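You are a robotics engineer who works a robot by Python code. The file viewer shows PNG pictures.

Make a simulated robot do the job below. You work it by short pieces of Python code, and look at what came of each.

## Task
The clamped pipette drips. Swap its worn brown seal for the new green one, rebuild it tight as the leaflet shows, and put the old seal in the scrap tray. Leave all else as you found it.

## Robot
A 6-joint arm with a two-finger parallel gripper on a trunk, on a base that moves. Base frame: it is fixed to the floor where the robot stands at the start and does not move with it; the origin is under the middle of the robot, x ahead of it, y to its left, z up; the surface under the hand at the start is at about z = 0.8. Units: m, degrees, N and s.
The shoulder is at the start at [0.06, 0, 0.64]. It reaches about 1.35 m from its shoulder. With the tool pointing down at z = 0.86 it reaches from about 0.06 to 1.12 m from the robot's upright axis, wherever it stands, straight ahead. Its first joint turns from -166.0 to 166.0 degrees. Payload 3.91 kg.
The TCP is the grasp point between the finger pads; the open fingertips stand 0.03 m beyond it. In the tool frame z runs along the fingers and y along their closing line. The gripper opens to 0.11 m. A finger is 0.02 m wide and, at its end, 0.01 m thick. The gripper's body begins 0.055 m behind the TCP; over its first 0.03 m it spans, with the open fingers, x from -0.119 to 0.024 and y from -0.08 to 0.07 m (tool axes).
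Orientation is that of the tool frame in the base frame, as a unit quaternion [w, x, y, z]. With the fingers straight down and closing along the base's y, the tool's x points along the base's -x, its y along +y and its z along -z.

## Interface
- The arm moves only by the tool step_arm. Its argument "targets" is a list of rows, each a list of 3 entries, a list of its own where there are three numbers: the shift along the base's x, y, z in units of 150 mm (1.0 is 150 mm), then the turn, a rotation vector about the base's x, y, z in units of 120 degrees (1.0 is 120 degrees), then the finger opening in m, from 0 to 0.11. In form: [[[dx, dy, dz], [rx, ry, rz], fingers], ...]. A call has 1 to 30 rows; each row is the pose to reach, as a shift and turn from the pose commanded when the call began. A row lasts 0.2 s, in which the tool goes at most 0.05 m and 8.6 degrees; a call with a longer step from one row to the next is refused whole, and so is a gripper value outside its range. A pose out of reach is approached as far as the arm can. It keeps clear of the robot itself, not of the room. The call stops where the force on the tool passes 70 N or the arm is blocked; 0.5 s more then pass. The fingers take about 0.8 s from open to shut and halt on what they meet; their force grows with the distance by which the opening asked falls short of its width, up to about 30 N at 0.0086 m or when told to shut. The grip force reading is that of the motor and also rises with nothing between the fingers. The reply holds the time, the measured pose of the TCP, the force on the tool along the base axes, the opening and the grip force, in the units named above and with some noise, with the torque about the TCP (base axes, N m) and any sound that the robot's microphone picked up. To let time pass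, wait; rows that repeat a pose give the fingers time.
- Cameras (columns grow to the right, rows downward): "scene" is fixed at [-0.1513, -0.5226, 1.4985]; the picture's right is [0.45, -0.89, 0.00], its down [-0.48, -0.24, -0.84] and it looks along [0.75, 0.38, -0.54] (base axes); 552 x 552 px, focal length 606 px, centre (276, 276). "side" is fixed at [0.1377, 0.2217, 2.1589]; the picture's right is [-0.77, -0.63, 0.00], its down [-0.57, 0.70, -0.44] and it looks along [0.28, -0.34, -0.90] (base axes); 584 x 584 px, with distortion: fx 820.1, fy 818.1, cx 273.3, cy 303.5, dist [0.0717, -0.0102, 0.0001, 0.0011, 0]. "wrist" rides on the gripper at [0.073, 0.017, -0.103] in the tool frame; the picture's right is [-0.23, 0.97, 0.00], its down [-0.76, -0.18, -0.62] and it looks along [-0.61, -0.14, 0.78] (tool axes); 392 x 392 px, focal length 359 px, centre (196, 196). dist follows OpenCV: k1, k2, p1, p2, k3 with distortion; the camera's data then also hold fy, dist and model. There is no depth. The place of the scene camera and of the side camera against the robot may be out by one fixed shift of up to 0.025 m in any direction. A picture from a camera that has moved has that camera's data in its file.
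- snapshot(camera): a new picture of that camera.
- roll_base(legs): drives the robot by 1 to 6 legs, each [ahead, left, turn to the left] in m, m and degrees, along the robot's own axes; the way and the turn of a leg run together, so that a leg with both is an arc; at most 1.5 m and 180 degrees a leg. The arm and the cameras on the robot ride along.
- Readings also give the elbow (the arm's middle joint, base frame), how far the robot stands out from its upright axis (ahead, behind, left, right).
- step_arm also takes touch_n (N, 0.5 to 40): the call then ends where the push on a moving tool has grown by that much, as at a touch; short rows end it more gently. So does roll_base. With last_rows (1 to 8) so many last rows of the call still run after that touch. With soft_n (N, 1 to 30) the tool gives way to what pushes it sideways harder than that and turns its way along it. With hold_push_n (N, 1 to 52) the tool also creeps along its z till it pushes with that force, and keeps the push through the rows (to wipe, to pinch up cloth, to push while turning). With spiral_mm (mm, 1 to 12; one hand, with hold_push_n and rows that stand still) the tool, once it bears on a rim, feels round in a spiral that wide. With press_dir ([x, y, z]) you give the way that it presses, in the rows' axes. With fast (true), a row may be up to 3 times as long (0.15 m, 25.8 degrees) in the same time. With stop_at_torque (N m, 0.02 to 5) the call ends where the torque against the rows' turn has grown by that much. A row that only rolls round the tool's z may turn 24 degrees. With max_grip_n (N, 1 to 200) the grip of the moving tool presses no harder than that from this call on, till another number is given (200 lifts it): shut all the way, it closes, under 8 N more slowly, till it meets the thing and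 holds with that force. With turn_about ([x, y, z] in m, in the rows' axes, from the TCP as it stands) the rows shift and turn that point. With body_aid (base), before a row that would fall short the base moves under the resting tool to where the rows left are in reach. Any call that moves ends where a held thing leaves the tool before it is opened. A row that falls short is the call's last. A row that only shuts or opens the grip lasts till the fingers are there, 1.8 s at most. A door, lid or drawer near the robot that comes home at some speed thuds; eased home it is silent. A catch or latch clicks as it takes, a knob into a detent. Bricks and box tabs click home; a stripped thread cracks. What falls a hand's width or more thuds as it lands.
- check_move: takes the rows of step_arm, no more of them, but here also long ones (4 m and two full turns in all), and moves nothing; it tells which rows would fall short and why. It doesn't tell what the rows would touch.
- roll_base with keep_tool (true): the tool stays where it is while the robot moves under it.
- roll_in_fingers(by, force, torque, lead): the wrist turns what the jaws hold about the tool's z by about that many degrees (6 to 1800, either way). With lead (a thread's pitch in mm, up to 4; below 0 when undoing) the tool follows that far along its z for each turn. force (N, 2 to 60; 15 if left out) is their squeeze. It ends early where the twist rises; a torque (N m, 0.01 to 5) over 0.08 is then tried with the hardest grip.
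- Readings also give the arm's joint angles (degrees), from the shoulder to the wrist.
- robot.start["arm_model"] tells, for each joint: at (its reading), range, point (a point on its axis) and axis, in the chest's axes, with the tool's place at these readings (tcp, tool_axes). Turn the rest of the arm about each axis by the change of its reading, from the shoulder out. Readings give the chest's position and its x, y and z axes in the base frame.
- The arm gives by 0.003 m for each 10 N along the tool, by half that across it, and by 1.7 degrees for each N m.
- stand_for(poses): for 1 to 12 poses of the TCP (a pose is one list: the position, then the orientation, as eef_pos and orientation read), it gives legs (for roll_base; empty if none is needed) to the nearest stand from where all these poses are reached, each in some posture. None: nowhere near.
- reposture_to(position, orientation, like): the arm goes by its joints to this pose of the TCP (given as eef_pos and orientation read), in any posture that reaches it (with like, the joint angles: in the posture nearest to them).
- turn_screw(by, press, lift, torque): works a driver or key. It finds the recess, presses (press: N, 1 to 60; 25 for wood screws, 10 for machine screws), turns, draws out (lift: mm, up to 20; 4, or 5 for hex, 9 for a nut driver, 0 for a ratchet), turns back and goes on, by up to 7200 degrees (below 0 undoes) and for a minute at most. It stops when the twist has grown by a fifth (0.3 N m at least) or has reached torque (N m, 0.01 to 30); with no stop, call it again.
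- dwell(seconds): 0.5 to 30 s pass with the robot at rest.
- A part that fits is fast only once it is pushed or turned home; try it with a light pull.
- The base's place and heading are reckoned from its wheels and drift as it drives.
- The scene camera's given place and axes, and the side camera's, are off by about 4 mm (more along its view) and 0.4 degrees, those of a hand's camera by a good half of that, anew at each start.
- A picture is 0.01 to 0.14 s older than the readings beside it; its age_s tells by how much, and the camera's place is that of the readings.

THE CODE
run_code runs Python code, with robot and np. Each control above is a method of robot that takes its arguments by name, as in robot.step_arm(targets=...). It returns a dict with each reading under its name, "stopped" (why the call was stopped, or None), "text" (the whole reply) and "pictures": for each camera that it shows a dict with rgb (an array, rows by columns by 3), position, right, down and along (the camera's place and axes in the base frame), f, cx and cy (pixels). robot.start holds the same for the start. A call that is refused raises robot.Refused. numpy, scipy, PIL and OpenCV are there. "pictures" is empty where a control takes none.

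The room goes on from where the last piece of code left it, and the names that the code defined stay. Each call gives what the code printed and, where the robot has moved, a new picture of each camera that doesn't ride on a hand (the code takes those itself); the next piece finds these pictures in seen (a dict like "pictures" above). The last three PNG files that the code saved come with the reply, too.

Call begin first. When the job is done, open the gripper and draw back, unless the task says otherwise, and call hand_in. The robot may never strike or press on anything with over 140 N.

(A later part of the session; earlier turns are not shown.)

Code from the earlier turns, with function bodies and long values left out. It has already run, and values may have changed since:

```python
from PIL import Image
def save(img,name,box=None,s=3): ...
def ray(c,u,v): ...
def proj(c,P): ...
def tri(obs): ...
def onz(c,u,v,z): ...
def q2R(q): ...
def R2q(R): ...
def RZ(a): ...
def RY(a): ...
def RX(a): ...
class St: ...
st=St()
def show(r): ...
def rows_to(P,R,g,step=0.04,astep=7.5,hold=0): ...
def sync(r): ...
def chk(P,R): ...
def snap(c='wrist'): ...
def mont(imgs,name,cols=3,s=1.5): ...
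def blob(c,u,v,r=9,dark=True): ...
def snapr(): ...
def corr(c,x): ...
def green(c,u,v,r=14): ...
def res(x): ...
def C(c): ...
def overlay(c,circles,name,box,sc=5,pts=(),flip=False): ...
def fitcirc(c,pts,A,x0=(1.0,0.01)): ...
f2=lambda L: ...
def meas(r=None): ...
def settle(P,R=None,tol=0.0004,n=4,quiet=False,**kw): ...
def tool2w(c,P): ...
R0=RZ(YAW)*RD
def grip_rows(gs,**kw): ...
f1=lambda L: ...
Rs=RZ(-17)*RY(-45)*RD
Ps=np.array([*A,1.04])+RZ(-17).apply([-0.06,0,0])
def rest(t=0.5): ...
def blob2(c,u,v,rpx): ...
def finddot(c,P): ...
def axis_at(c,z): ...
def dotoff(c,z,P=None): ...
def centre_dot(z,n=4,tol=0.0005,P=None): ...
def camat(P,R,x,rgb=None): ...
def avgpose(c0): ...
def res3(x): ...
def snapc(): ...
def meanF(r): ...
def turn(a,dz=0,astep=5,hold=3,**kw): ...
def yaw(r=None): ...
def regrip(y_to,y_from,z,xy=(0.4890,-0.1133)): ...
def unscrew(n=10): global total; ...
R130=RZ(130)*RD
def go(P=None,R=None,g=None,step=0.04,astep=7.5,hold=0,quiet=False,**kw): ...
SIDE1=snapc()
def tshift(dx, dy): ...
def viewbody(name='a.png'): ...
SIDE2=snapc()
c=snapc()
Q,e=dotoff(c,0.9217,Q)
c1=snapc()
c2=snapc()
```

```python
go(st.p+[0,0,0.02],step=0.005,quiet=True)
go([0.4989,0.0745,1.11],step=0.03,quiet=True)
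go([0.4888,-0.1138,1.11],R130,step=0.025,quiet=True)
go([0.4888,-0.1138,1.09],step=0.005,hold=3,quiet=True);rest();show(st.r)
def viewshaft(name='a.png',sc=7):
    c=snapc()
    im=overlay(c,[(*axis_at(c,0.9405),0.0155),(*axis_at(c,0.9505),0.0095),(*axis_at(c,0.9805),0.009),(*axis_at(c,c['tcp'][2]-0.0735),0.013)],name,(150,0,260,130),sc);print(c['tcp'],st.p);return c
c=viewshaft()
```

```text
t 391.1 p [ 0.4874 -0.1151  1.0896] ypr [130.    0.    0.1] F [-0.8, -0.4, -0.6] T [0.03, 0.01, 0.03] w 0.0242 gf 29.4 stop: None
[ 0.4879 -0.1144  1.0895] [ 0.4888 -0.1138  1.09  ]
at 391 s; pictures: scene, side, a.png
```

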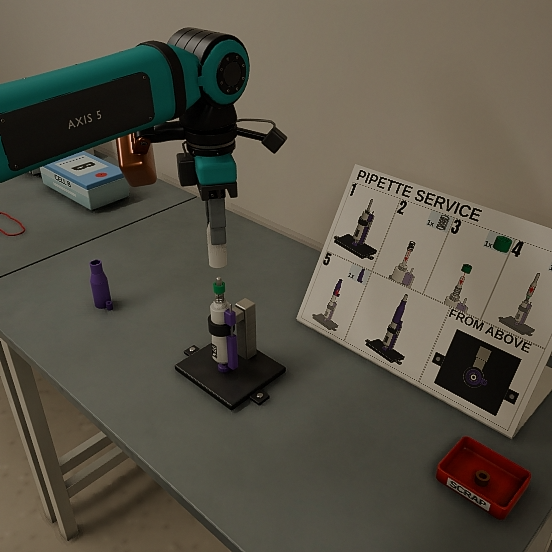

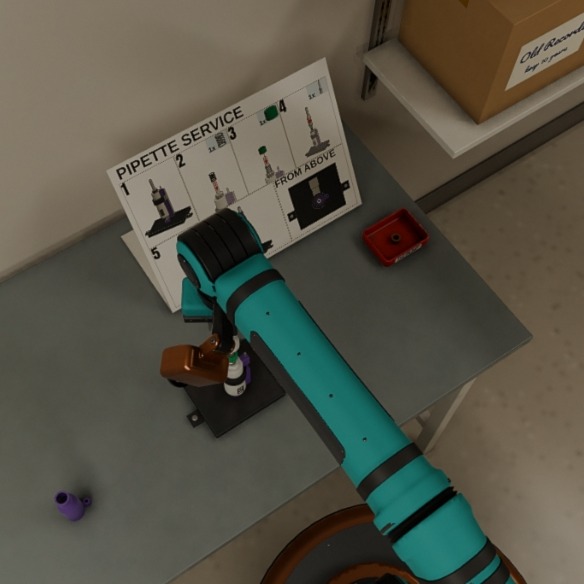

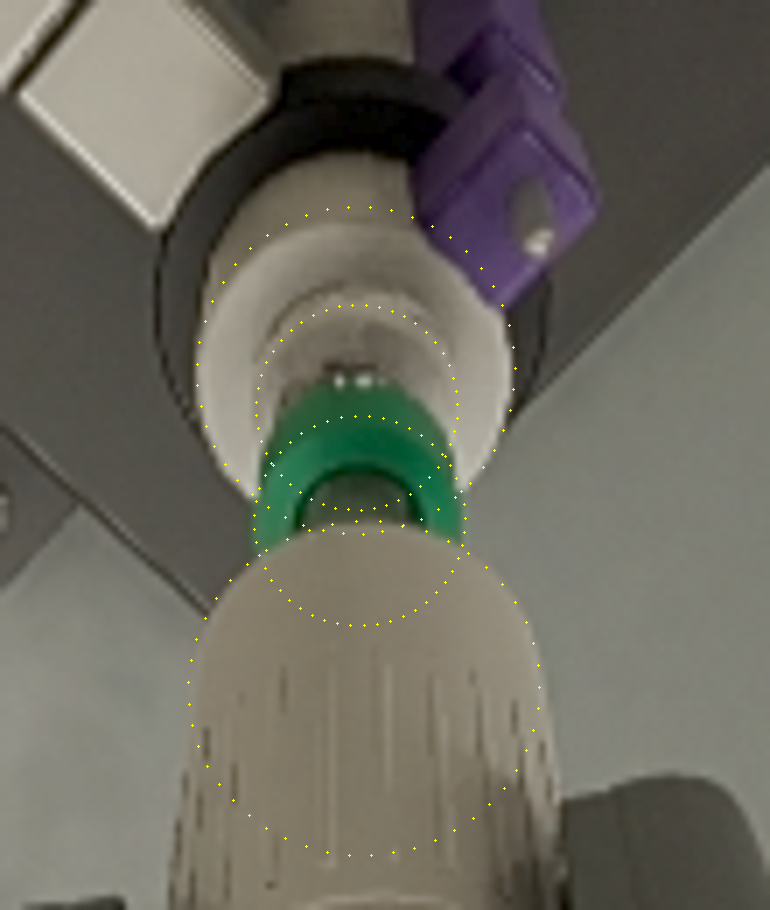

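```python
r=go(st.p+tshift(-0.0008,-0.0002)+[0,0,-0.03],step=0.003,hold=3,touch_n=3);rest()
c=viewshaft('b.png',6)
if not r['stopped']:
    r=go(st.p+[0,0,-0.026],step=0.0012,hold=3,touch_n=3);print(meanF(r));rest()
    c=viewshaft('a.png',6)
```

```text
t 394.1 p [ 0.4876 -0.1132  1.0603] ypr [130.    0.    0.1] F [0.0, 0.1, -0.4] T [0.0, -0.02, -0.01] w 0.0242 gf 30.1 stop: None
[ 0.4875 -0.1132  1.0605] [ 0.4884 -0.1131  1.06  ]
t 399.8 p [ 0.4863 -0.1139  1.0334] ypr [130.    0.    0.1] F [0.2, 1.5, 0.2] T [0.02, 0.01, 0.01] w 0.0242 gf 30.2 stop: None
[ 0.05  0.22 -0.3 ]
[ 0.4864 -0.1138  1.0343] [ 0.4884 -0.1131  1.034 ]
at 400 s; pictures: scene, side, b.png, a.png
```

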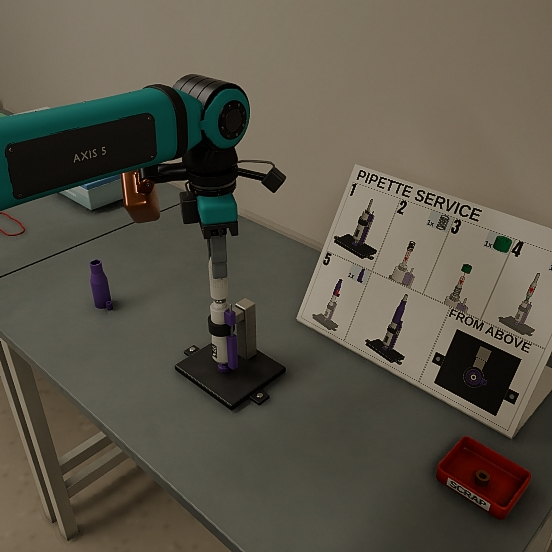

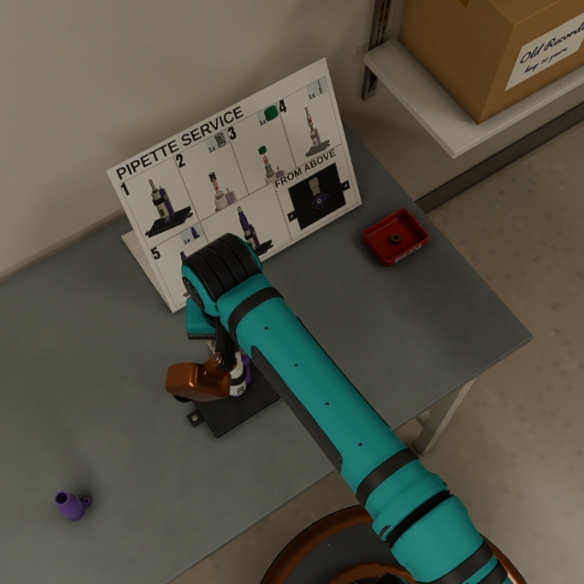

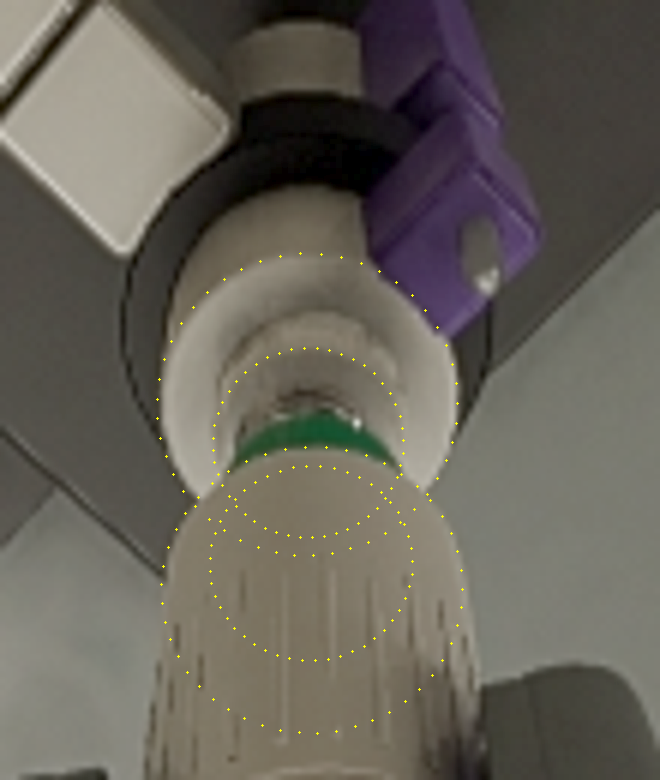

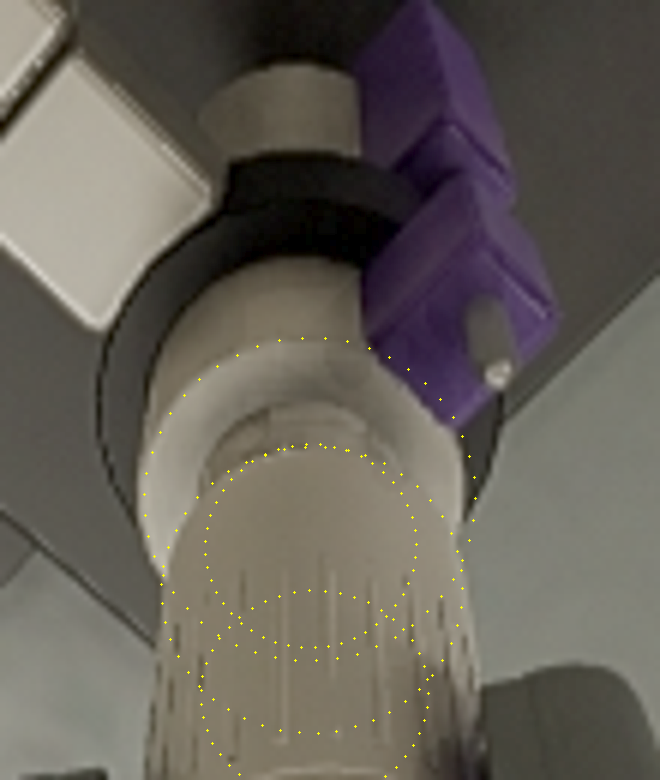

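```python
r=go(st.p+tshift(0,-0.0007)+[0,0,-0.005],step=0.0012,hold=3,touch_n=3);print(meanF(r))
for i in range(8):
    r=go(st.p+[0,0,-0.002],step=0.0007,hold=3,touch_n=4);print(meanF(r),st.p)
    if r['stopped'] or meanF(r)[2]>3:break
rest();c=viewshaft('a.png',6)
```

```text
t 402.1 p [ 0.4875 -0.1137  1.0306] ypr [130.    0.    0.1] F [-0.7, -0.3, 0.0] T [0.01, 0.0, 0.02] w 0.0242 gf 29.8 stop: None
[ 0.01  0.1  -0.07]
t 403.5 p [ 0.4884 -0.1131  1.0266] ypr [130.    0.    0.1] F [-0.2, -0.4, -0.4] T [-0.01, -0.07, -0.04] w 0.0242 gf 30.0 stop: None
[-0.08  0.12 -0.23] [ 0.489  -0.1126  1.027 ]
t 404.9 p [ 0.4866 -0.1121  1.025 ] ypr [130.    0.    0.1] F [-0.7, -0.1, -1.0] T [0.02, 0.02, -0.02] w 0.0242 gf 29.6 stop: None
[ 0.02 -0.15  0.01] [ 0.489  -0.1126  1.025 ]
t 406.3 p [ 0.4877 -0.1143  1.023 ] ypr [130.    0.    0.1] F [0.3, 0.4, -0.2] T [0.02, -0.02, 0.03] w 0.0242 gf 29.5 stop: None
[-0.15 -0.15 -0.52] [ 0.489  -0.1126  1.023 ]
t 407.7 p [ 0.488  -0.1128  1.0227] ypr [130.    0.    0.1] F [-0.4, 0.3, -0.5] T [-0.01, 0.01, 0.0] w 0.0242 gf 29.5 stop: None
[-0.12 -0.16 -0.1 ] [ 0.489  -0.1126  1.021 ]
t 409.1 p [ 0.488  -0.1134  1.0186] ypr [130.   -0.1   0.2] F [-0.6, 0.8, 0.9] T [-0.03, 0.06, -0.02] w 0.0242 gf 29.6 stop: None
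[-0.79 -0.34 -0.35] [ 0.489  -0.1126  1.019 ]
t 410.4 p [ 0.4869 -0.1135  1.0192] ypr [130.    0.    0.1] F [-0.6, -1.6, -0.6] T [-0.01, 0.02, -0.01] w 0.0242 gf 30.4 stop: stopped in row 4: the force on the tool changed by as much as was asked; the commanded pose now lies on the row's line, as far along as the tool got
[-0.6 -1.6 -0.6] [ 0.489  -0.1126  1.019 ]
[ 0.4877 -0.1142  1.0193] [ 0.489  -0.1126  1.019 ]
at 411 s; pictures: scene, side, a.png
```

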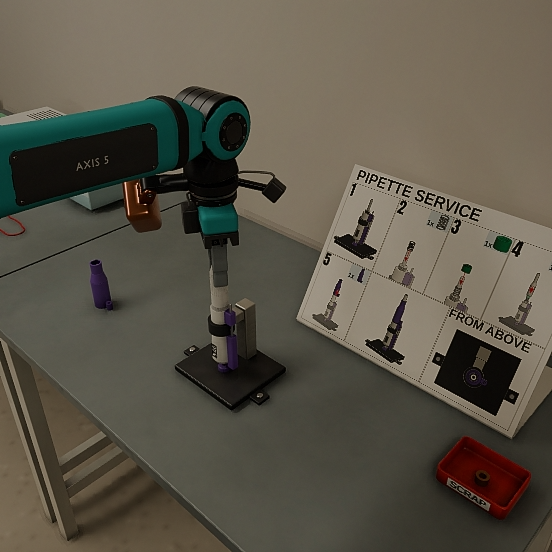

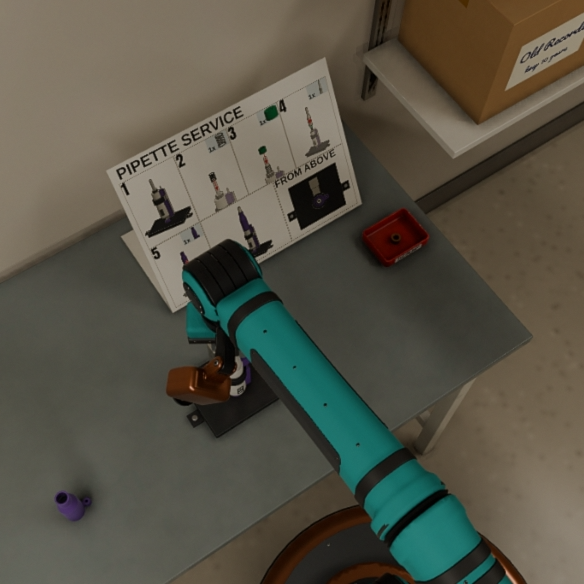

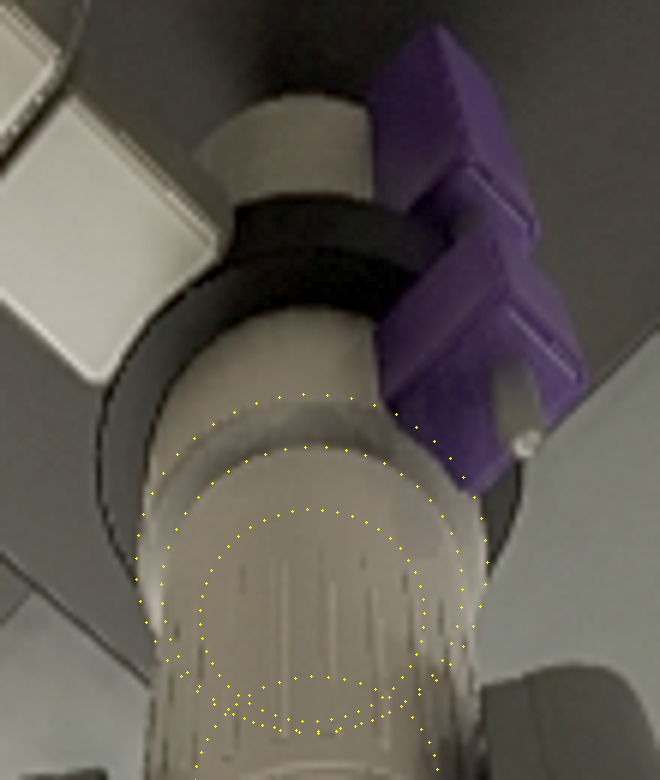

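```python
total=0
def screw(n=10,da=30,Ft=3.0,tq=0.15):
    global total
    F=meanF(st.r);UI=[]
    for i in range(n):
        d=np.array([F[0]*0.00008,F[1]*0.00008,-0.002*da/360+np.clip(F[2]-Ft,-3,5)*0.00013])
        y0=yaw()
        r=go(st.p+d,RZ(-da)*st.R,astep=6,hold=3,stop_at_torque=tq);F=meanF(r);total+=(y0-yaw()+180)%360-180;print('     meanF',F,'cmd',st.p,round(total))
        UI.append(snapc())
        if r['stopped'] or np.abs(F).max()>15 or 'heard' in r['text']: break
    mont([c['rgb'][40:220,130:290] for c in UI],'a.png',5,2)
r=go(st.p+[0,-0.0003,-0.0012],step=0.0006,hold=4);print(meanF(r))
screw(10)
```

```text
t 412.3 p [ 0.4869 -0.1137  1.0192] ypr [130.   -0.1   0. ] F [-1.3, 1.8, -0.5] T [0.05, 0.05, 0.0] w 0.0242 gf 29.3 stop: None
[-1.14  1.52  0.2 ]
t 414.0 p [ 0.4867 -0.1136  1.019 ] ypr [100.    0.   -0.2] F [1.6, -0.3, 2.9] T [0.0, -0.02, 0.0] w 0.0242 gf 29.5 stop: None
     meanF [ 0.61 -0.88  2.93] cmd [ 0.4889 -0.1128  1.0173] 30
t 415.7 p [ 0.4865 -0.1137  1.0189] ypr [70.  -0.1 -0.1] F [-0.7, 2.1, 5.6] T [0.05, 0.0, 0.01] w 0.0242 gf 29.6 stop: None
     meanF [-0.05  1.62  5.33] cmd [ 0.4889 -0.1129  1.0171] 60
t 417.4 p [ 0.4864 -0.1135  1.0188] ypr [39.9  0.  -0.1] F [0.1, -1.0, 2.8] T [-0.01, -0.09, 0.01] w 0.0242 gf 29.6 stop: None
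     meanF [ 0.54 -0.77  2.45] cmd [ 0.4889 -0.1127  1.0172] 90
t 419.1 p [ 0.4864 -0.1134  1.0187] ypr [10.   0.1  0.1] F [-4.8, 1.4, 3.3] T [0.08, 0.01, -0.02] w 0.0242 gf 29.5 stop: None
     meanF [-4.71  0.55  2.71] cmd [ 0.489  -0.1128  1.017 ] 120
t 420.8 p [ 0.4878 -0.1145  1.019 ] ypr [-19.9   0.    0. ] F [-4.9, 0.6, 3.5] T [-0.01, -0.07, 0.02] w 0.0242 gf 29.9 stop: None
     meanF [-5.49  1.26  3.22] cmd [ 0.4886 -0.1127  1.0168] 150
t 422.5 p [ 0.4878 -0.1144  1.0189] ypr [-50.    0.1  -0. ] F [-0.8, 2.7, 3.9] T [0.0, 0.0, 0.0] w 0.0242 gf 29.3 stop: None
     meanF [-1.42  2.67  2.89] cmd [ 0.4882 -0.1126  1.0166] 180
t 424.2 p [ 0.4879 -0.1144  1.0188] ypr [-79.9   0.1  -0.1] F [0.0, 2.3, 2.8] T [0.02, 0.03, 0.01] w 0.0242 gf 29.7 stop: None
     meanF [0.45 2.58 3.1 ] cmd [ 0.488  -0.1124  1.0165] 210
t 425.9 p [ 0.4879 -0.1143  1.0186] ypr [-109.7    0.     0.2] F [5.9, 0.5, 3.2] T [0.01, 0.0, 0.02] w 0.0242 gf 29.5 stop: None
     meanF [5.65 0.76 2.63] cmd [ 0.4881 -0.1122  1.0163] 240
t 427.6 p [ 0.4882 -0.1145  1.0185] ypr [-140.1    0.1    0. ] F [0.2, 2.1, 3.8] T [0.06, -0.02, 0.04] w 0.0242 gf 29.5 stop: None
     meanF [0.6  1.49 2.83] cmd [ 0.4885 -0.1122  1.0161] 270
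t 429.3 p [ 0.4878 -0.113   1.0171] ypr [-170.     0.1    0.1] F [2.0, -1.7, 5.4] T [-0.01, -0.05, 0.02] w 0.0242 gf 29.8 stop: None
     meanF [ 0.95 -1.37  5.43] cmd [ 0.4886 -0.112   1.0159] 300
at 429 s; pictures: scene, side, a.png
```

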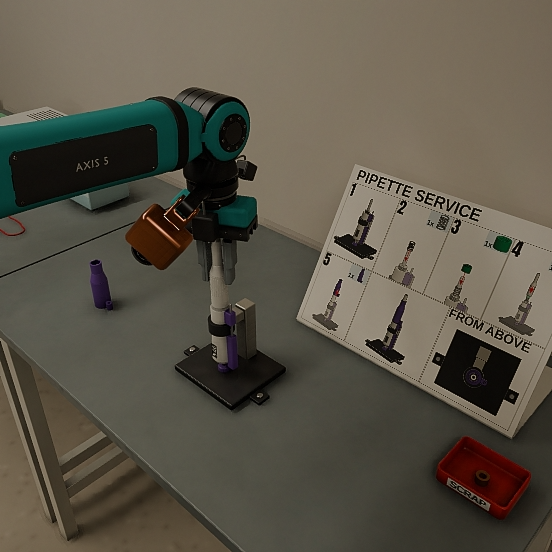

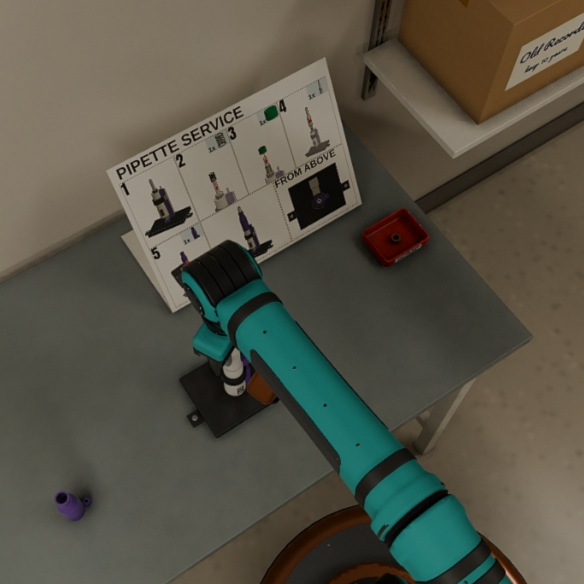

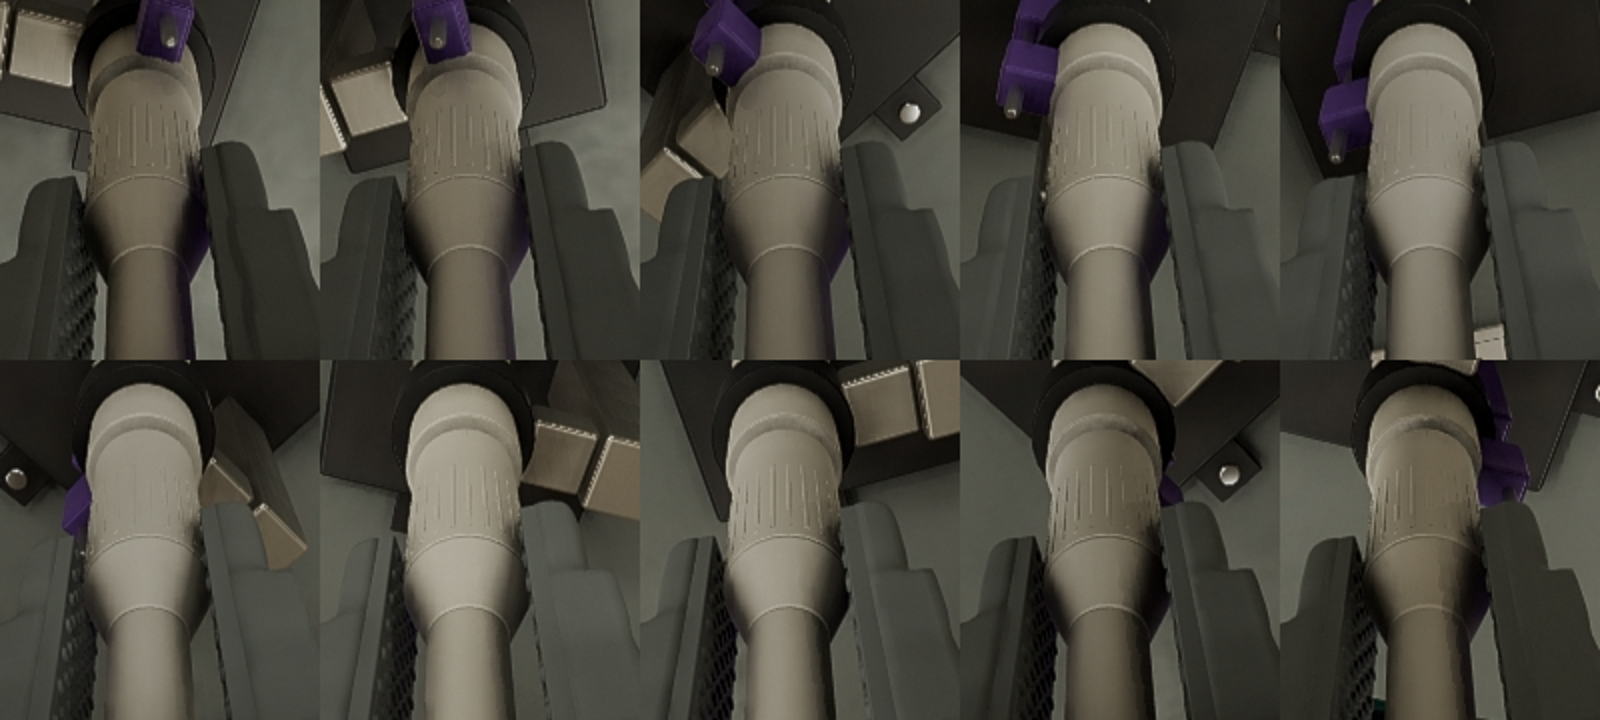

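```python
z0=st.p[2]
r=go(st.p+[0,0,0.0035],step=0.001,hold=5);print(meanF(r))
eng=meanF(r)[2]<-2
r=go([st.p[0],st.p[1],z0+0.001],step=0.001,hold=3);print(meanF(r))
if eng:
    c=regrip(130,-170,1.016,xy=(0.4887,-0.1128))
    i1=overlay(c,[(*axis_at(c,1.001),0.013)],None,(120,40,300,260),3)
    grip_rows([0.032,0.026,0.02,0,0,0]);rest();c=snapc()
    i2=overlay(c,[(*axis_at(c,1.001),0.013)],None,(120,40,300,260),3)
    Image.fromarray(np.hstack([i1,i2])).save('b.png')
    screw(10,Ft=1.5)
```

```text
t 431.2 p [ 0.4878 -0.113   1.0171] ypr [-170.     0.1    0.1] F [3.0, -3.1, -3.0] T [0.0, -0.12, -0.06] w 0.0242 gf 29.5 stop: None
[ 3.23 -3.46 -2.33]
t 432.5 p [ 0.4877 -0.113   1.0171] ypr [-170.     0.1    0.1] F [4.5, -4.0, 1.8] T [0.01, -0.06, -0.01] w 0.0242 gf 29.0 stop: None
[ 4.04 -4.36  2.4 ]
t 434.8 p [ 0.4877 -0.1128  1.017 ] ypr [-170.    0.    0.] F [-1.1, 0.2, 0.7] T [0.0, 0.0, 0.0] w 0.0395 gf 0.1 stop: None
t 444.1 p [ 0.486  -0.1151  1.0166] ypr [129.9   0.2  -0.1] F [-0.1, 0.3, -0.3] T [0.02, 0.02, -0.03] w 0.0395 gf 0.0 stop: None
t 446.4 p [ 0.4874 -0.1149  1.0173] ypr [129.9   0.1  -0.2] F [4.3, 4.2, 0.7] T [0.03, -0.01, -0.01] w 0.0246 gf 29.5 stop: None
t 448.6 p [ 0.4873 -0.115   1.0172] ypr [99.8  0.2 -0.1] F [-0.4, 2.3, 2.4] T [-0.01, 0.01, 0.02] w 0.0246 gf 29.7 stop: None
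     meanF [-0.38  2.05  2.45] cmd [ 0.489  -0.1125  1.0156] 330
t 450.3 p [ 0.487  -0.1149  1.0171] ypr [70.2  0.2 -0. ] F [-3.6, -1.0, 2.9] T [-0.04, -0.04, 0.05] w 0.0246 gf 29.3 stop: None
     meanF [-2.6  -1.04  3.  ] cmd [ 0.489  -0.1123  1.0156] 360
t 452.0 p [ 0.487  -0.1135  1.0163] ypr [40.1  0.2 -0.2] F [1.4, -0.5, 2.7] T [0.03, -0.03, 0.03] w 0.0246 gf 29.1 stop: None
     meanF [ 0.92 -0.98  2.89] cmd [ 0.4888 -0.1124  1.0156] 390
t 453.7 p [ 0.487  -0.1133  1.0161] ypr [10.1  0.2  0. ] F [-5.4, 1.3, 0.4] T [0.0, -0.07, 0.04] w 0.0246 gf 29.5 stop: None
     meanF [-4.95  0.89  0.21] cmd [ 0.4889 -0.1125  1.0156] 420
t 455.4 p [ 0.4882 -0.1125  1.0154] ypr [-20.1   0.2  -0.2] F [-1.3, -0.8, 6.0] T [-0.02, -0.01, 0.01] w 0.0246 gf 30.2 stop: None
     meanF [-2.3  -0.97  4.95] cmd [ 0.4885 -0.1124  1.0153] 450
t 457.1 p [ 0.4884 -0.1123  1.0153] ypr [-50.1   0.1  -0. ] F [-0.5, 2.3, 3.0] T [0.03, 0.04, 0.02] w 0.0246 gf 29.5 stop: None
     meanF [-0.42  2.19  3.08] cmd [ 0.4883 -0.1125  1.0156] 480
t 458.8 p [ 0.4886 -0.1122  1.0151] ypr [-80.    0.2   0. ] F [3.9, 3.8, 2.6] T [0.05, -0.03, 0.02] w 0.0246 gf 29.1 stop: None
     meanF [4.14 3.83 2.98] cmd [ 0.4883 -0.1123  1.0156] 510
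t 460.5 p [ 0.4875 -0.112   1.0165] ypr [-110.     0.3    0. ] F [1.6, -0.6, 2.6] T [-0.02, -0.01, 0.03] w 0.0246 gf 29.6 stop: None
     meanF [ 1.54 -0.15  2.86] cmd [ 0.4886 -0.112   1.0157] 540
t 462.2 p [ 0.4878 -0.1122  1.0164] ypr [-140.     0.1   -0.1] F [0.6, -0.7, 3.0] T [-0.01, 0.0, 0.03] w 0.0246 gf 29.8 stop: None
     meanF [ 1.95 -1.02  2.56] cmd [ 0.4887 -0.112   1.0157] 570
t 463.9 p [ 0.488  -0.1125  1.0163] ypr [-170.1    0.2    0. ] F [0.7, -0.8, 3.0] T [-0.02, -0.02, 0.03] w 0.0246 gf 29.9 stop: None
     meanF [ 1.11 -0.31  3.  ] cmd [ 0.4889 -0.1121  1.0156] 600
at 464 s; pictures: scene, side, b.png, a.png
```

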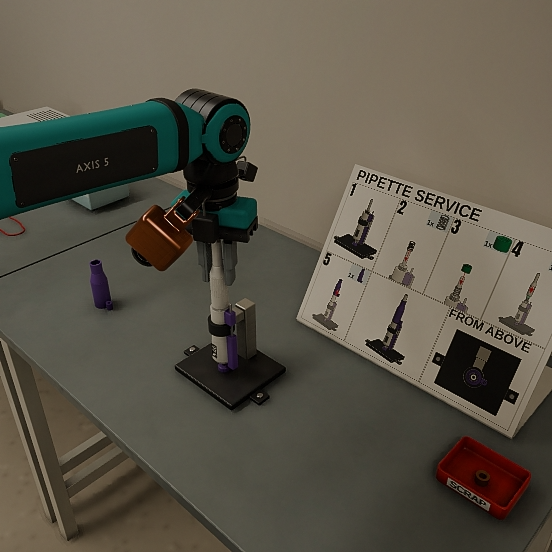

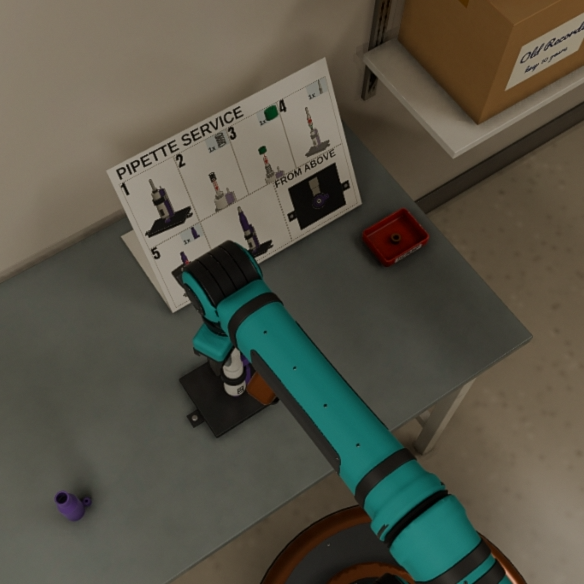

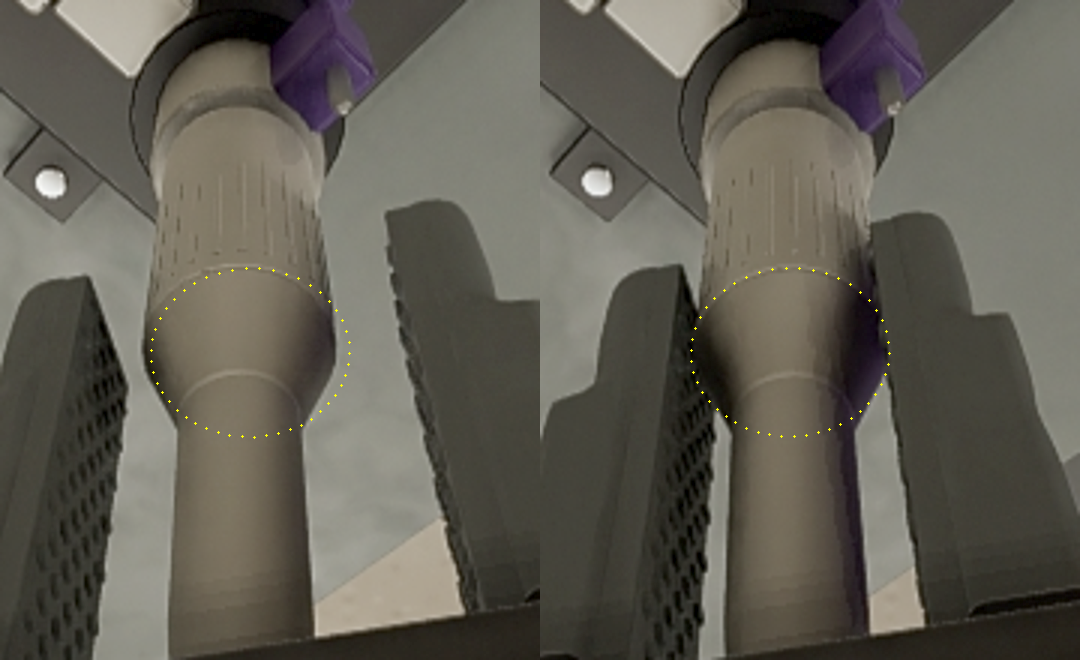

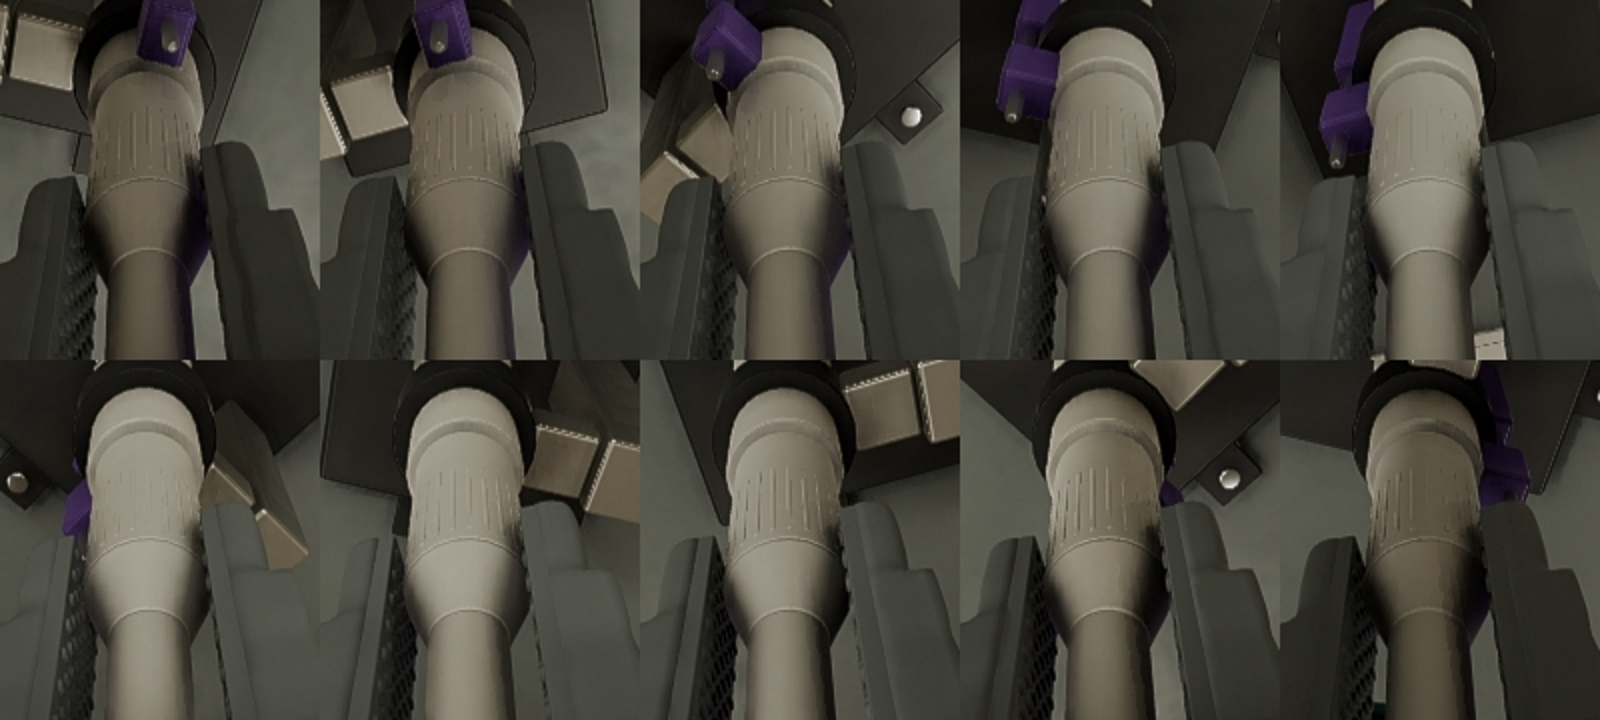

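```python
c=regrip(130,-170,1.0145,xy=(0.4890,-0.1123))
i1=overlay(c,[(*axis_at(c,0.9995),0.013)],None,(120,40,300,260),3)
grip_rows([0.032,0.026,0.02,0,0,0]);rest();c=snapc()
i2=overlay(c,[(*axis_at(c,0.9995),0.013)],None,(120,40,300,260),3)
Image.fromarray(np.hstack([i1,i2])).save('b.png')
screw(10,Ft=2.5,tq=0.12)
```

```text
t 465.1 p [ 0.487  -0.1142  1.0148] ypr [-170.1    0.1   -0.1] F [0.6, -0.5, 0.0] T [0.0, 0.03, 0.0] w 0.0409 gf 0.0 stop: None
t 474.5 p [ 0.4886 -0.1125  1.0126] ypr [130.    0.3   0. ] F [0.3, 0.6, -0.5] T [-0.01, 0.02, -0.02] w 0.0409 gf 0.0 stop: None
t 476.8 p [ 0.4884 -0.1124  1.0124] ypr [130.    0.2   0.1] F [-3.0, -2.3, -0.2] T [-0.02, -0.04, 0.05] w 0.0242 gf 28.9 stop: None
t 479.5 p [ 0.4882 -0.1125  1.0123] ypr [100.    0.1   0.2] F [0.7, -0.4, -2.5] T [-0.01, -0.05, -0.03] w 0.0242 gf 29.4 stop: None
     meanF [ 0.81 -0.93  0.16] cmd [ 0.4887 -0.1125  1.0141] 630
t 481.2 p [ 0.488  -0.1125  1.0121] ypr [69.9  0.3  0. ] F [1.4, -0.2, 0.3] T [0.0, -0.05, 0.02] w 0.0242 gf 28.8 stop: None
     meanF [ 1.57 -0.83  0.  ] cmd [ 0.4888 -0.1125  1.0136] 660
t 482.9 p [ 0.4881 -0.1124  1.012 ] ypr [40.1  0.2  0.1] F [-1.5, -1.8, -0.4] T [-0.02, -0.03, 0.07] w 0.0242 gf 29.5 stop: None
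     meanF [-1.85 -2.07 -0.14] cmd [ 0.4889 -0.1126  1.0131] 690
t 484.6 p [ 0.488  -0.1125  1.0119] ypr [ 9.9 -0.   0.1] F [0.0, 1.5, 0.5] T [0.03, 0.04, 0.04] w 0.0242 gf 29.1 stop: None
     meanF [ 1.5   0.28 -0.2 ] cmd [ 0.4888 -0.1128  1.0126] 720
t 486.3 p [ 0.4874 -0.113   1.0125] ypr [-20.1   0.2   0.2] F [-4.1, 1.5, 0.4] T [-0.02, 0.0, -0.02] w 0.0242 gf 28.9 stop: None
     meanF [-3.42  1.99 -0.06] cmd [ 0.4889 -0.1128  1.0121] 750
t 488.0 p [ 0.4873 -0.1129  1.0123] ypr [-50.1   0.    0.1] F [1.1, -1.0, 3.8] T [-0.02, -0.03, 0.01] w 0.0242 gf 28.9 stop: None
     meanF [ 1.13 -0.15  2.65] cmd [ 0.4886 -0.1126  1.0116] 780
t 489.7 p [ 0.4874 -0.1129  1.0122] ypr [-79.6   0.2   0.1] F [-0.4, 1.1, -0.1] T [-0.01, -0.01, 0.01] w 0.0242 gf 29.3 stop: None
     meanF [ 0.07  1.65 -0.2 ] cmd [ 0.4887 -0.1126  1.0114] 810
t 491.4 p [ 0.4873 -0.1128  1.0121] ypr [-109.8    0.3    0.2] F [6.7, -0.3, 0.0] T [0.02, -0.09, 0.02] w 0.0242 gf 28.8 stop: None
     meanF [5.44 0.15 0.63] cmd [ 0.4887 -0.1125  1.0109] 840
t 493.1 p [ 0.4875 -0.1128  1.012 ] ypr [-139.8    0.2    0.1] F [3.4, -0.5, 0.8] T [0.03, 0.0, 0.03] w 0.0242 gf 28.2 stop: None
     meanF [ 2.1  -0.88  0.59] cmd [ 0.4892 -0.1125  1.0105] 870
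t 494.8 p [ 0.488  -0.113   1.0126] ypr [-169.9    0.2    0. ] F [0.6, 1.9, 0.5] T [0.05, -0.01, 0.01] w 0.0242 gf 28.9 stop: None
     meanF [0.76 1.4  0.13] cmd [ 0.4893 -0.1125  1.0101] 900
at 495 s; pictures: scene, side, b.png, a.png
```

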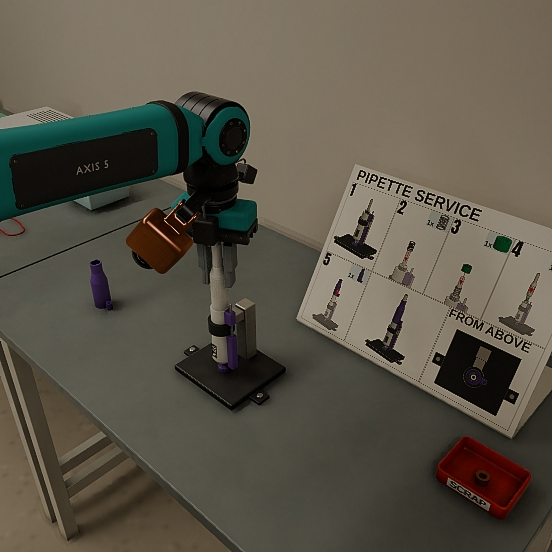

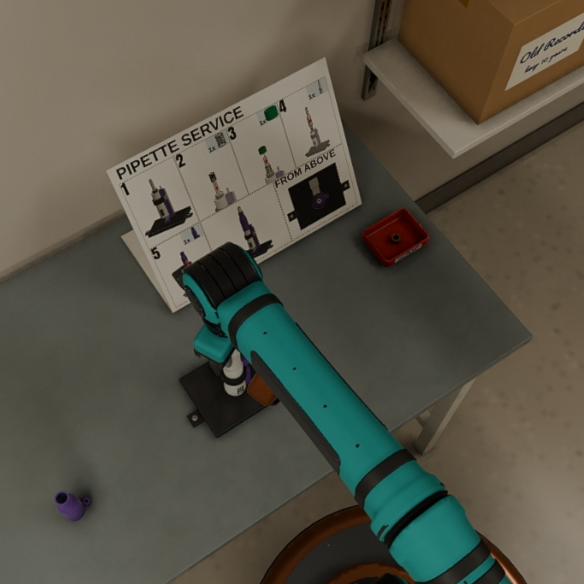

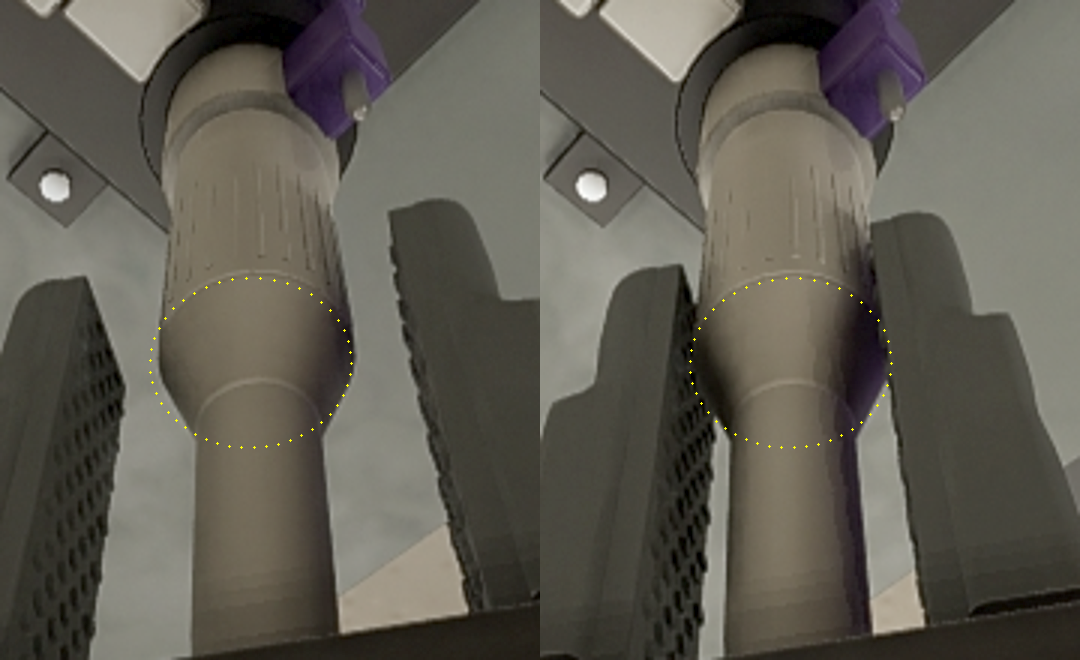

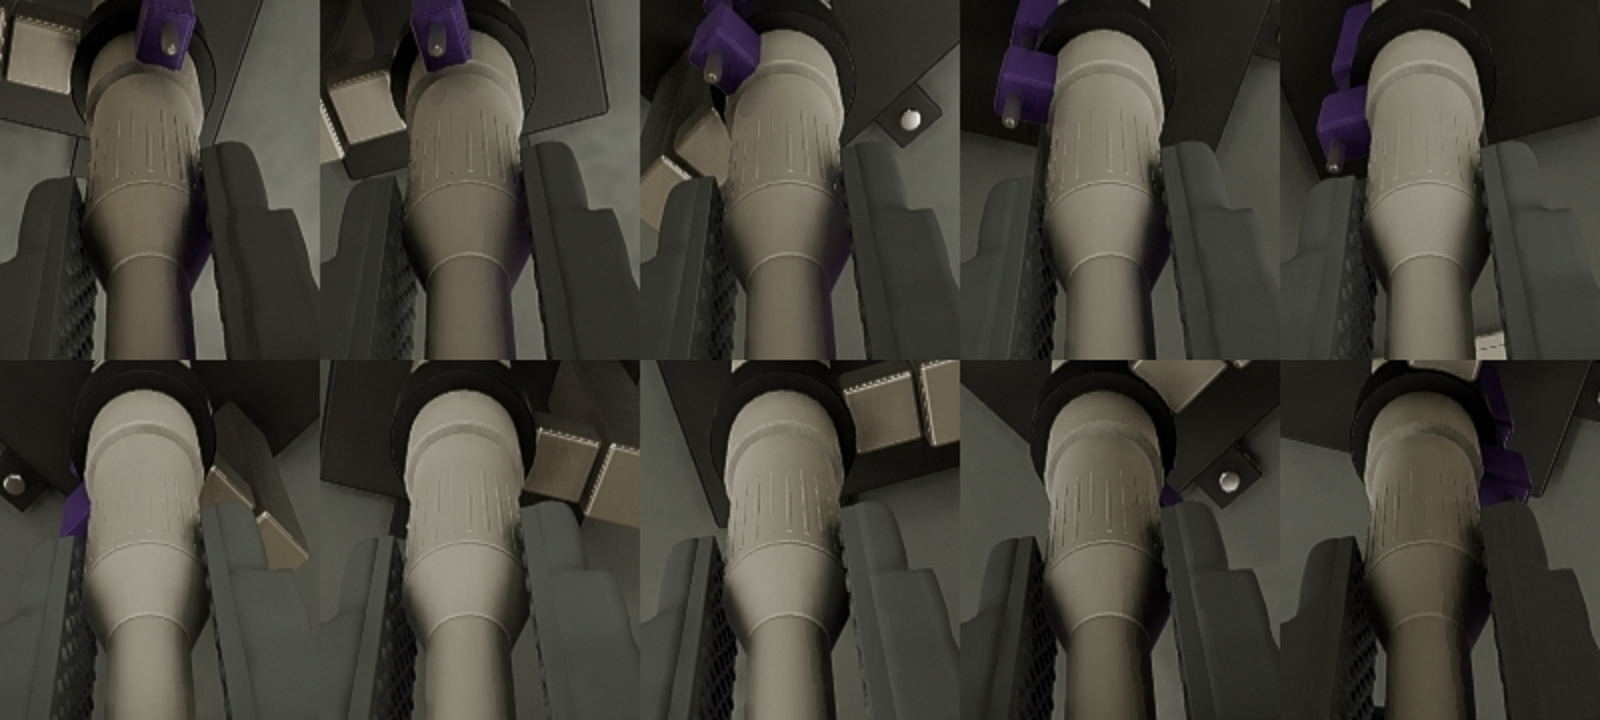

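```python
c=regrip(130,-170,1.0135,xy=(0.4888,-0.1126))
i1=overlay(c,[(*axis_at(c,0.998),0.013)],None,(120,40,300,260),3)
grip_rows([0.032,0.026,0.02,0,0,0]);rest();c=snapc()
i2=overlay(c,[(*axis_at(c,0.998),0.013)],None,(120,40,300,260),3)
Image.fromarray(np.hstack([i1,i2])).save('b.png')
def screw2(n,da,Tlim,Ft=1.5):
    global total
    F=meanF(st.r)
    for i in range(n):
        d=np.array([F[0]*0.00006,F[1]*0.00006,-0.0015*da/360+np.clip(F[2]-Ft,-3,5)*0.00005])
        y0=yaw()
        r=go(st.p+d,RZ(-da)*st.R,astep=3,hold=3,stop_at_torque=0.2,quiet=True);total+=(y0-yaw()+180)%360-180
        Ts=[r['wrist_torque'][2]];txt=r['text']
        for k in range(2): r2=rest();Ts.append(r2['wrist_torque'][2]);txt+=r2['text']
        F=meanF(r2);print(round(total,1),'yaw',round(yaw(),1),'Tz',Ts,'F',F,'z',round(st.p[2],4),r['stopped'],[l for l in txt.split('\n') if 'heard' in l])
        if r['stopped'] or np.abs(F).max()>15 or 'heard' in txt or np.mean(Ts)>Tlim: break
screw2(25,12,0.08)
```

```text
t 496.7 p [ 0.4882 -0.1126  1.0109] ypr [-169.9    0.1    0. ] F [0.1, -0.7, 0.4] T [-0.03, 0.01, -0.02] w 0.04 gf 0.1 stop: None
t 505.9 p [ 0.4884 -0.1122  1.0124] ypr [129.9   0.2  -0.1] F [0.5, 0.6, -0.6] T [0.02, -0.02, -0.02] w 0.04 gf 0.1 stop: None
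t 508.2 p [ 0.487  -0.1135  1.0126] ypr [129.9   0.2   0.1] F [-1.1, -2.5, 0.5] T [0.0, 0.02, 0.01] w 0.0244 gf 29.4 stop: None
911.9 yaw 118.2 Tz [0.03, 0.04, 0.01] F [ 1.7  -0.45 -2.95] z 1.0134 None []
923.6 yaw 106.4 Tz [0.03, 0.04, 0.04] F [ 2.59 -0.1  -2.93] z 1.0132 None []
935.9 yaw 94.1 Tz [0.03, 0.04, 0.04] F [ 1.54  0.1  -0.63] z 1.013 None []
948.1 yaw 81.8 Tz [0.04, 0.03, 0.01] F [-0.23  3.17 -0.14] z 1.0128 None []
959.8 yaw 70.0 Tz [0.01, 0.01, -0.01] F [ 1.23 -0.58 -0.22] z 1.0127 None []
971.7 yaw 58.2 Tz [0.02, 0.0, 0.03] F [ 1.95 -0.45  0.08] z 1.0126 None []
984.0 yaw 45.9 Tz [0.03, 0.02, 0.0] F [ 2.27 -0.07  0.05] z 1.0125 None []
995.9 yaw 34.0 Tz [-0.02, 0.0, 0.05] F [-0.83  2.83 -0.1 ] z 1.0123 None []
1007.5 yaw 22.4 Tz [-0.01, 0.0, 0.0] F [ 1.91 -0.57  0.18] z 1.0122 None []
1019.8 yaw 10.1 Tz [0.02, -0.01, 0.0] F [ 1.78 -0.63  0.28] z 1.0121 None []
1031.8 yaw -1.9 Tz [0.01, 0.04, -0.01] F [-2.26 -2.38 -0.19] z 1.012 None []
1043.9 yaw -14.0 Tz [0.04, 0.03, 0.06] F [ 4.3  -3.61  0.04] z 1.0118 None []
1055.8 yaw -25.9 Tz [0.05, 0.07, 0.03] F [-2.16 -2.17 -0.2 ] z 1.0117 None []
1067.3 yaw -37.4 Tz [0.13, 0.17, 0.14] F [1.88 0.   0.09] z 1.0116 None []
at 545 s; pictures: scene, side, b.png
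```

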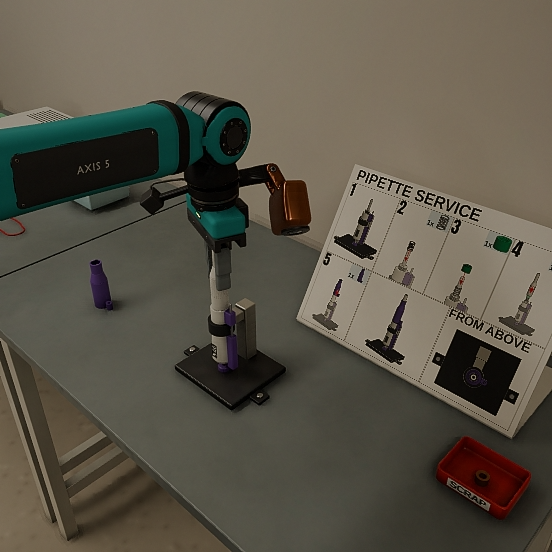

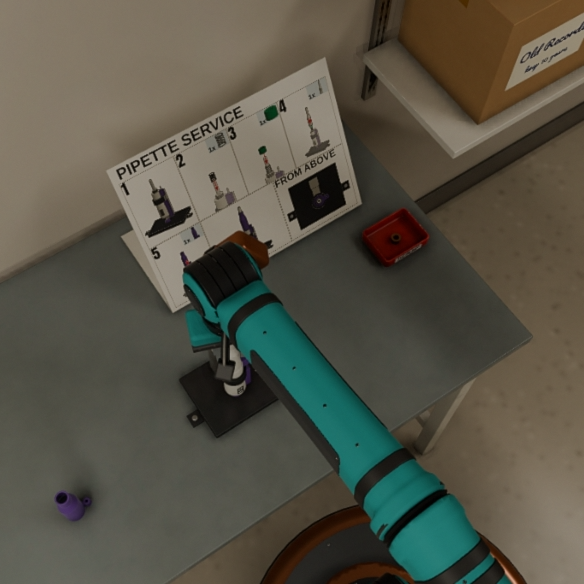

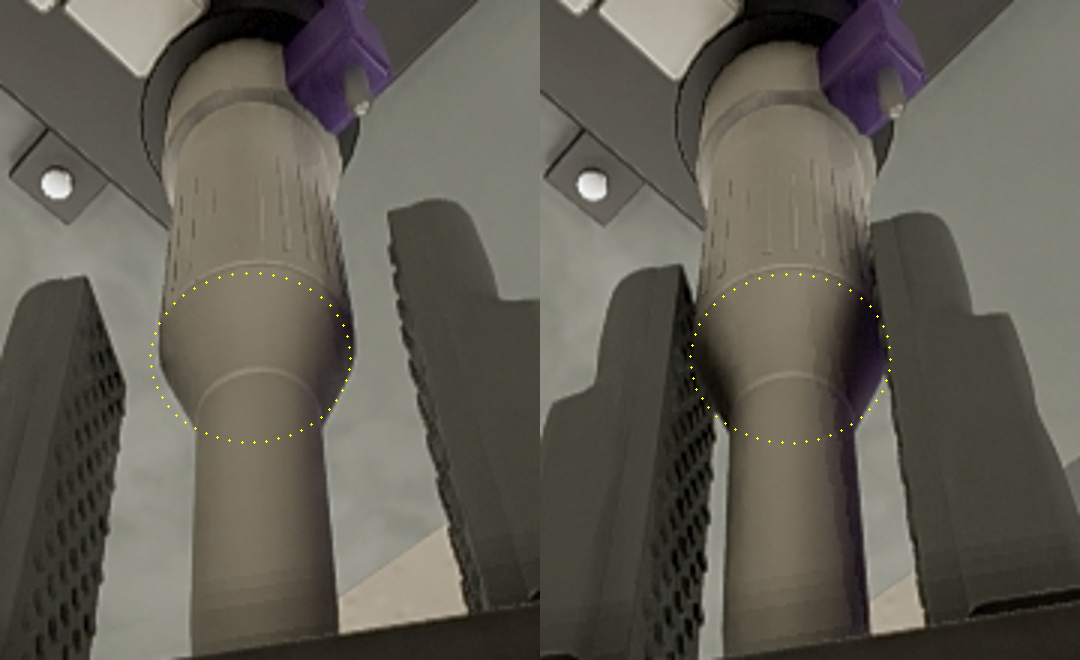

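```python
screw2(10,3,0.25)
c=snapc();TI=c;overlay(c,[],'a.png',(120,40,300,260),3);
```

```text
1070.6 yaw -40.7 Tz [0.18, 0.16, 0.13] F [ 2.18 -0.85 -0.08] z 1.0115 None []
1073.3 yaw -43.4 Tz [0.19, 0.2, 0.19] F [-0.77  2.58 -0.33] z 1.0114 None []
1076.4 yaw -46.7 Tz [0.2, 0.16, 0.17] F [ 1.33 -0.7  -0.04] z 1.0113 None []
1079.4 yaw -49.8 Tz [0.22, 0.19, 0.18] F [-4.73  0.76  0.33] z 1.0112 None []
SYNC clock: 553.6
eef_pos: [0.488, -0.1147, 1.0121]
orientation: [-0.002, 0.439, 0.898, -0.001]
contact_force: [0.6, -0.7, -0.4]
mean force: [-4.33, -0.11, 0.05]
wrist_torque: [0.0, -0.07, 0.03]
gripper_width: 0.0244
gripper_force: 29.0
joint angles: [15.0, -14.9, 0.0, 110.4, 0.1, 84.7, 37.1]
elbow: [-0.0424, 0.0292, 1.2272]
joints allow a turn about the tool's z of: [130.0, -210.0]
robot x, y, heading: [-0.0042, 0.0027, 0.1]
stands out: [0.569, 0.305, 0.305, 0.305]
chest position: [0.0607, -0.0016, 0.6395]
chest axes: [[1.0, 0.0, -0.0018], [0.0, 1.0, 0.0003], [0.0018, -0.0003, 1.0]]
stopped in row 4: the torque grew by the amount asked; the commanded pose is now the measured one
1081.7 yaw -52.1 Tz [0.03, 0.04, 0.01] F [ 0.99 -0.85 -0.18] z 1.0121 stopped in row 4: the torque grew by the amount asked; the commanded pose is now the measured one []
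at 555 s; pictures: scene, side, a.png
```

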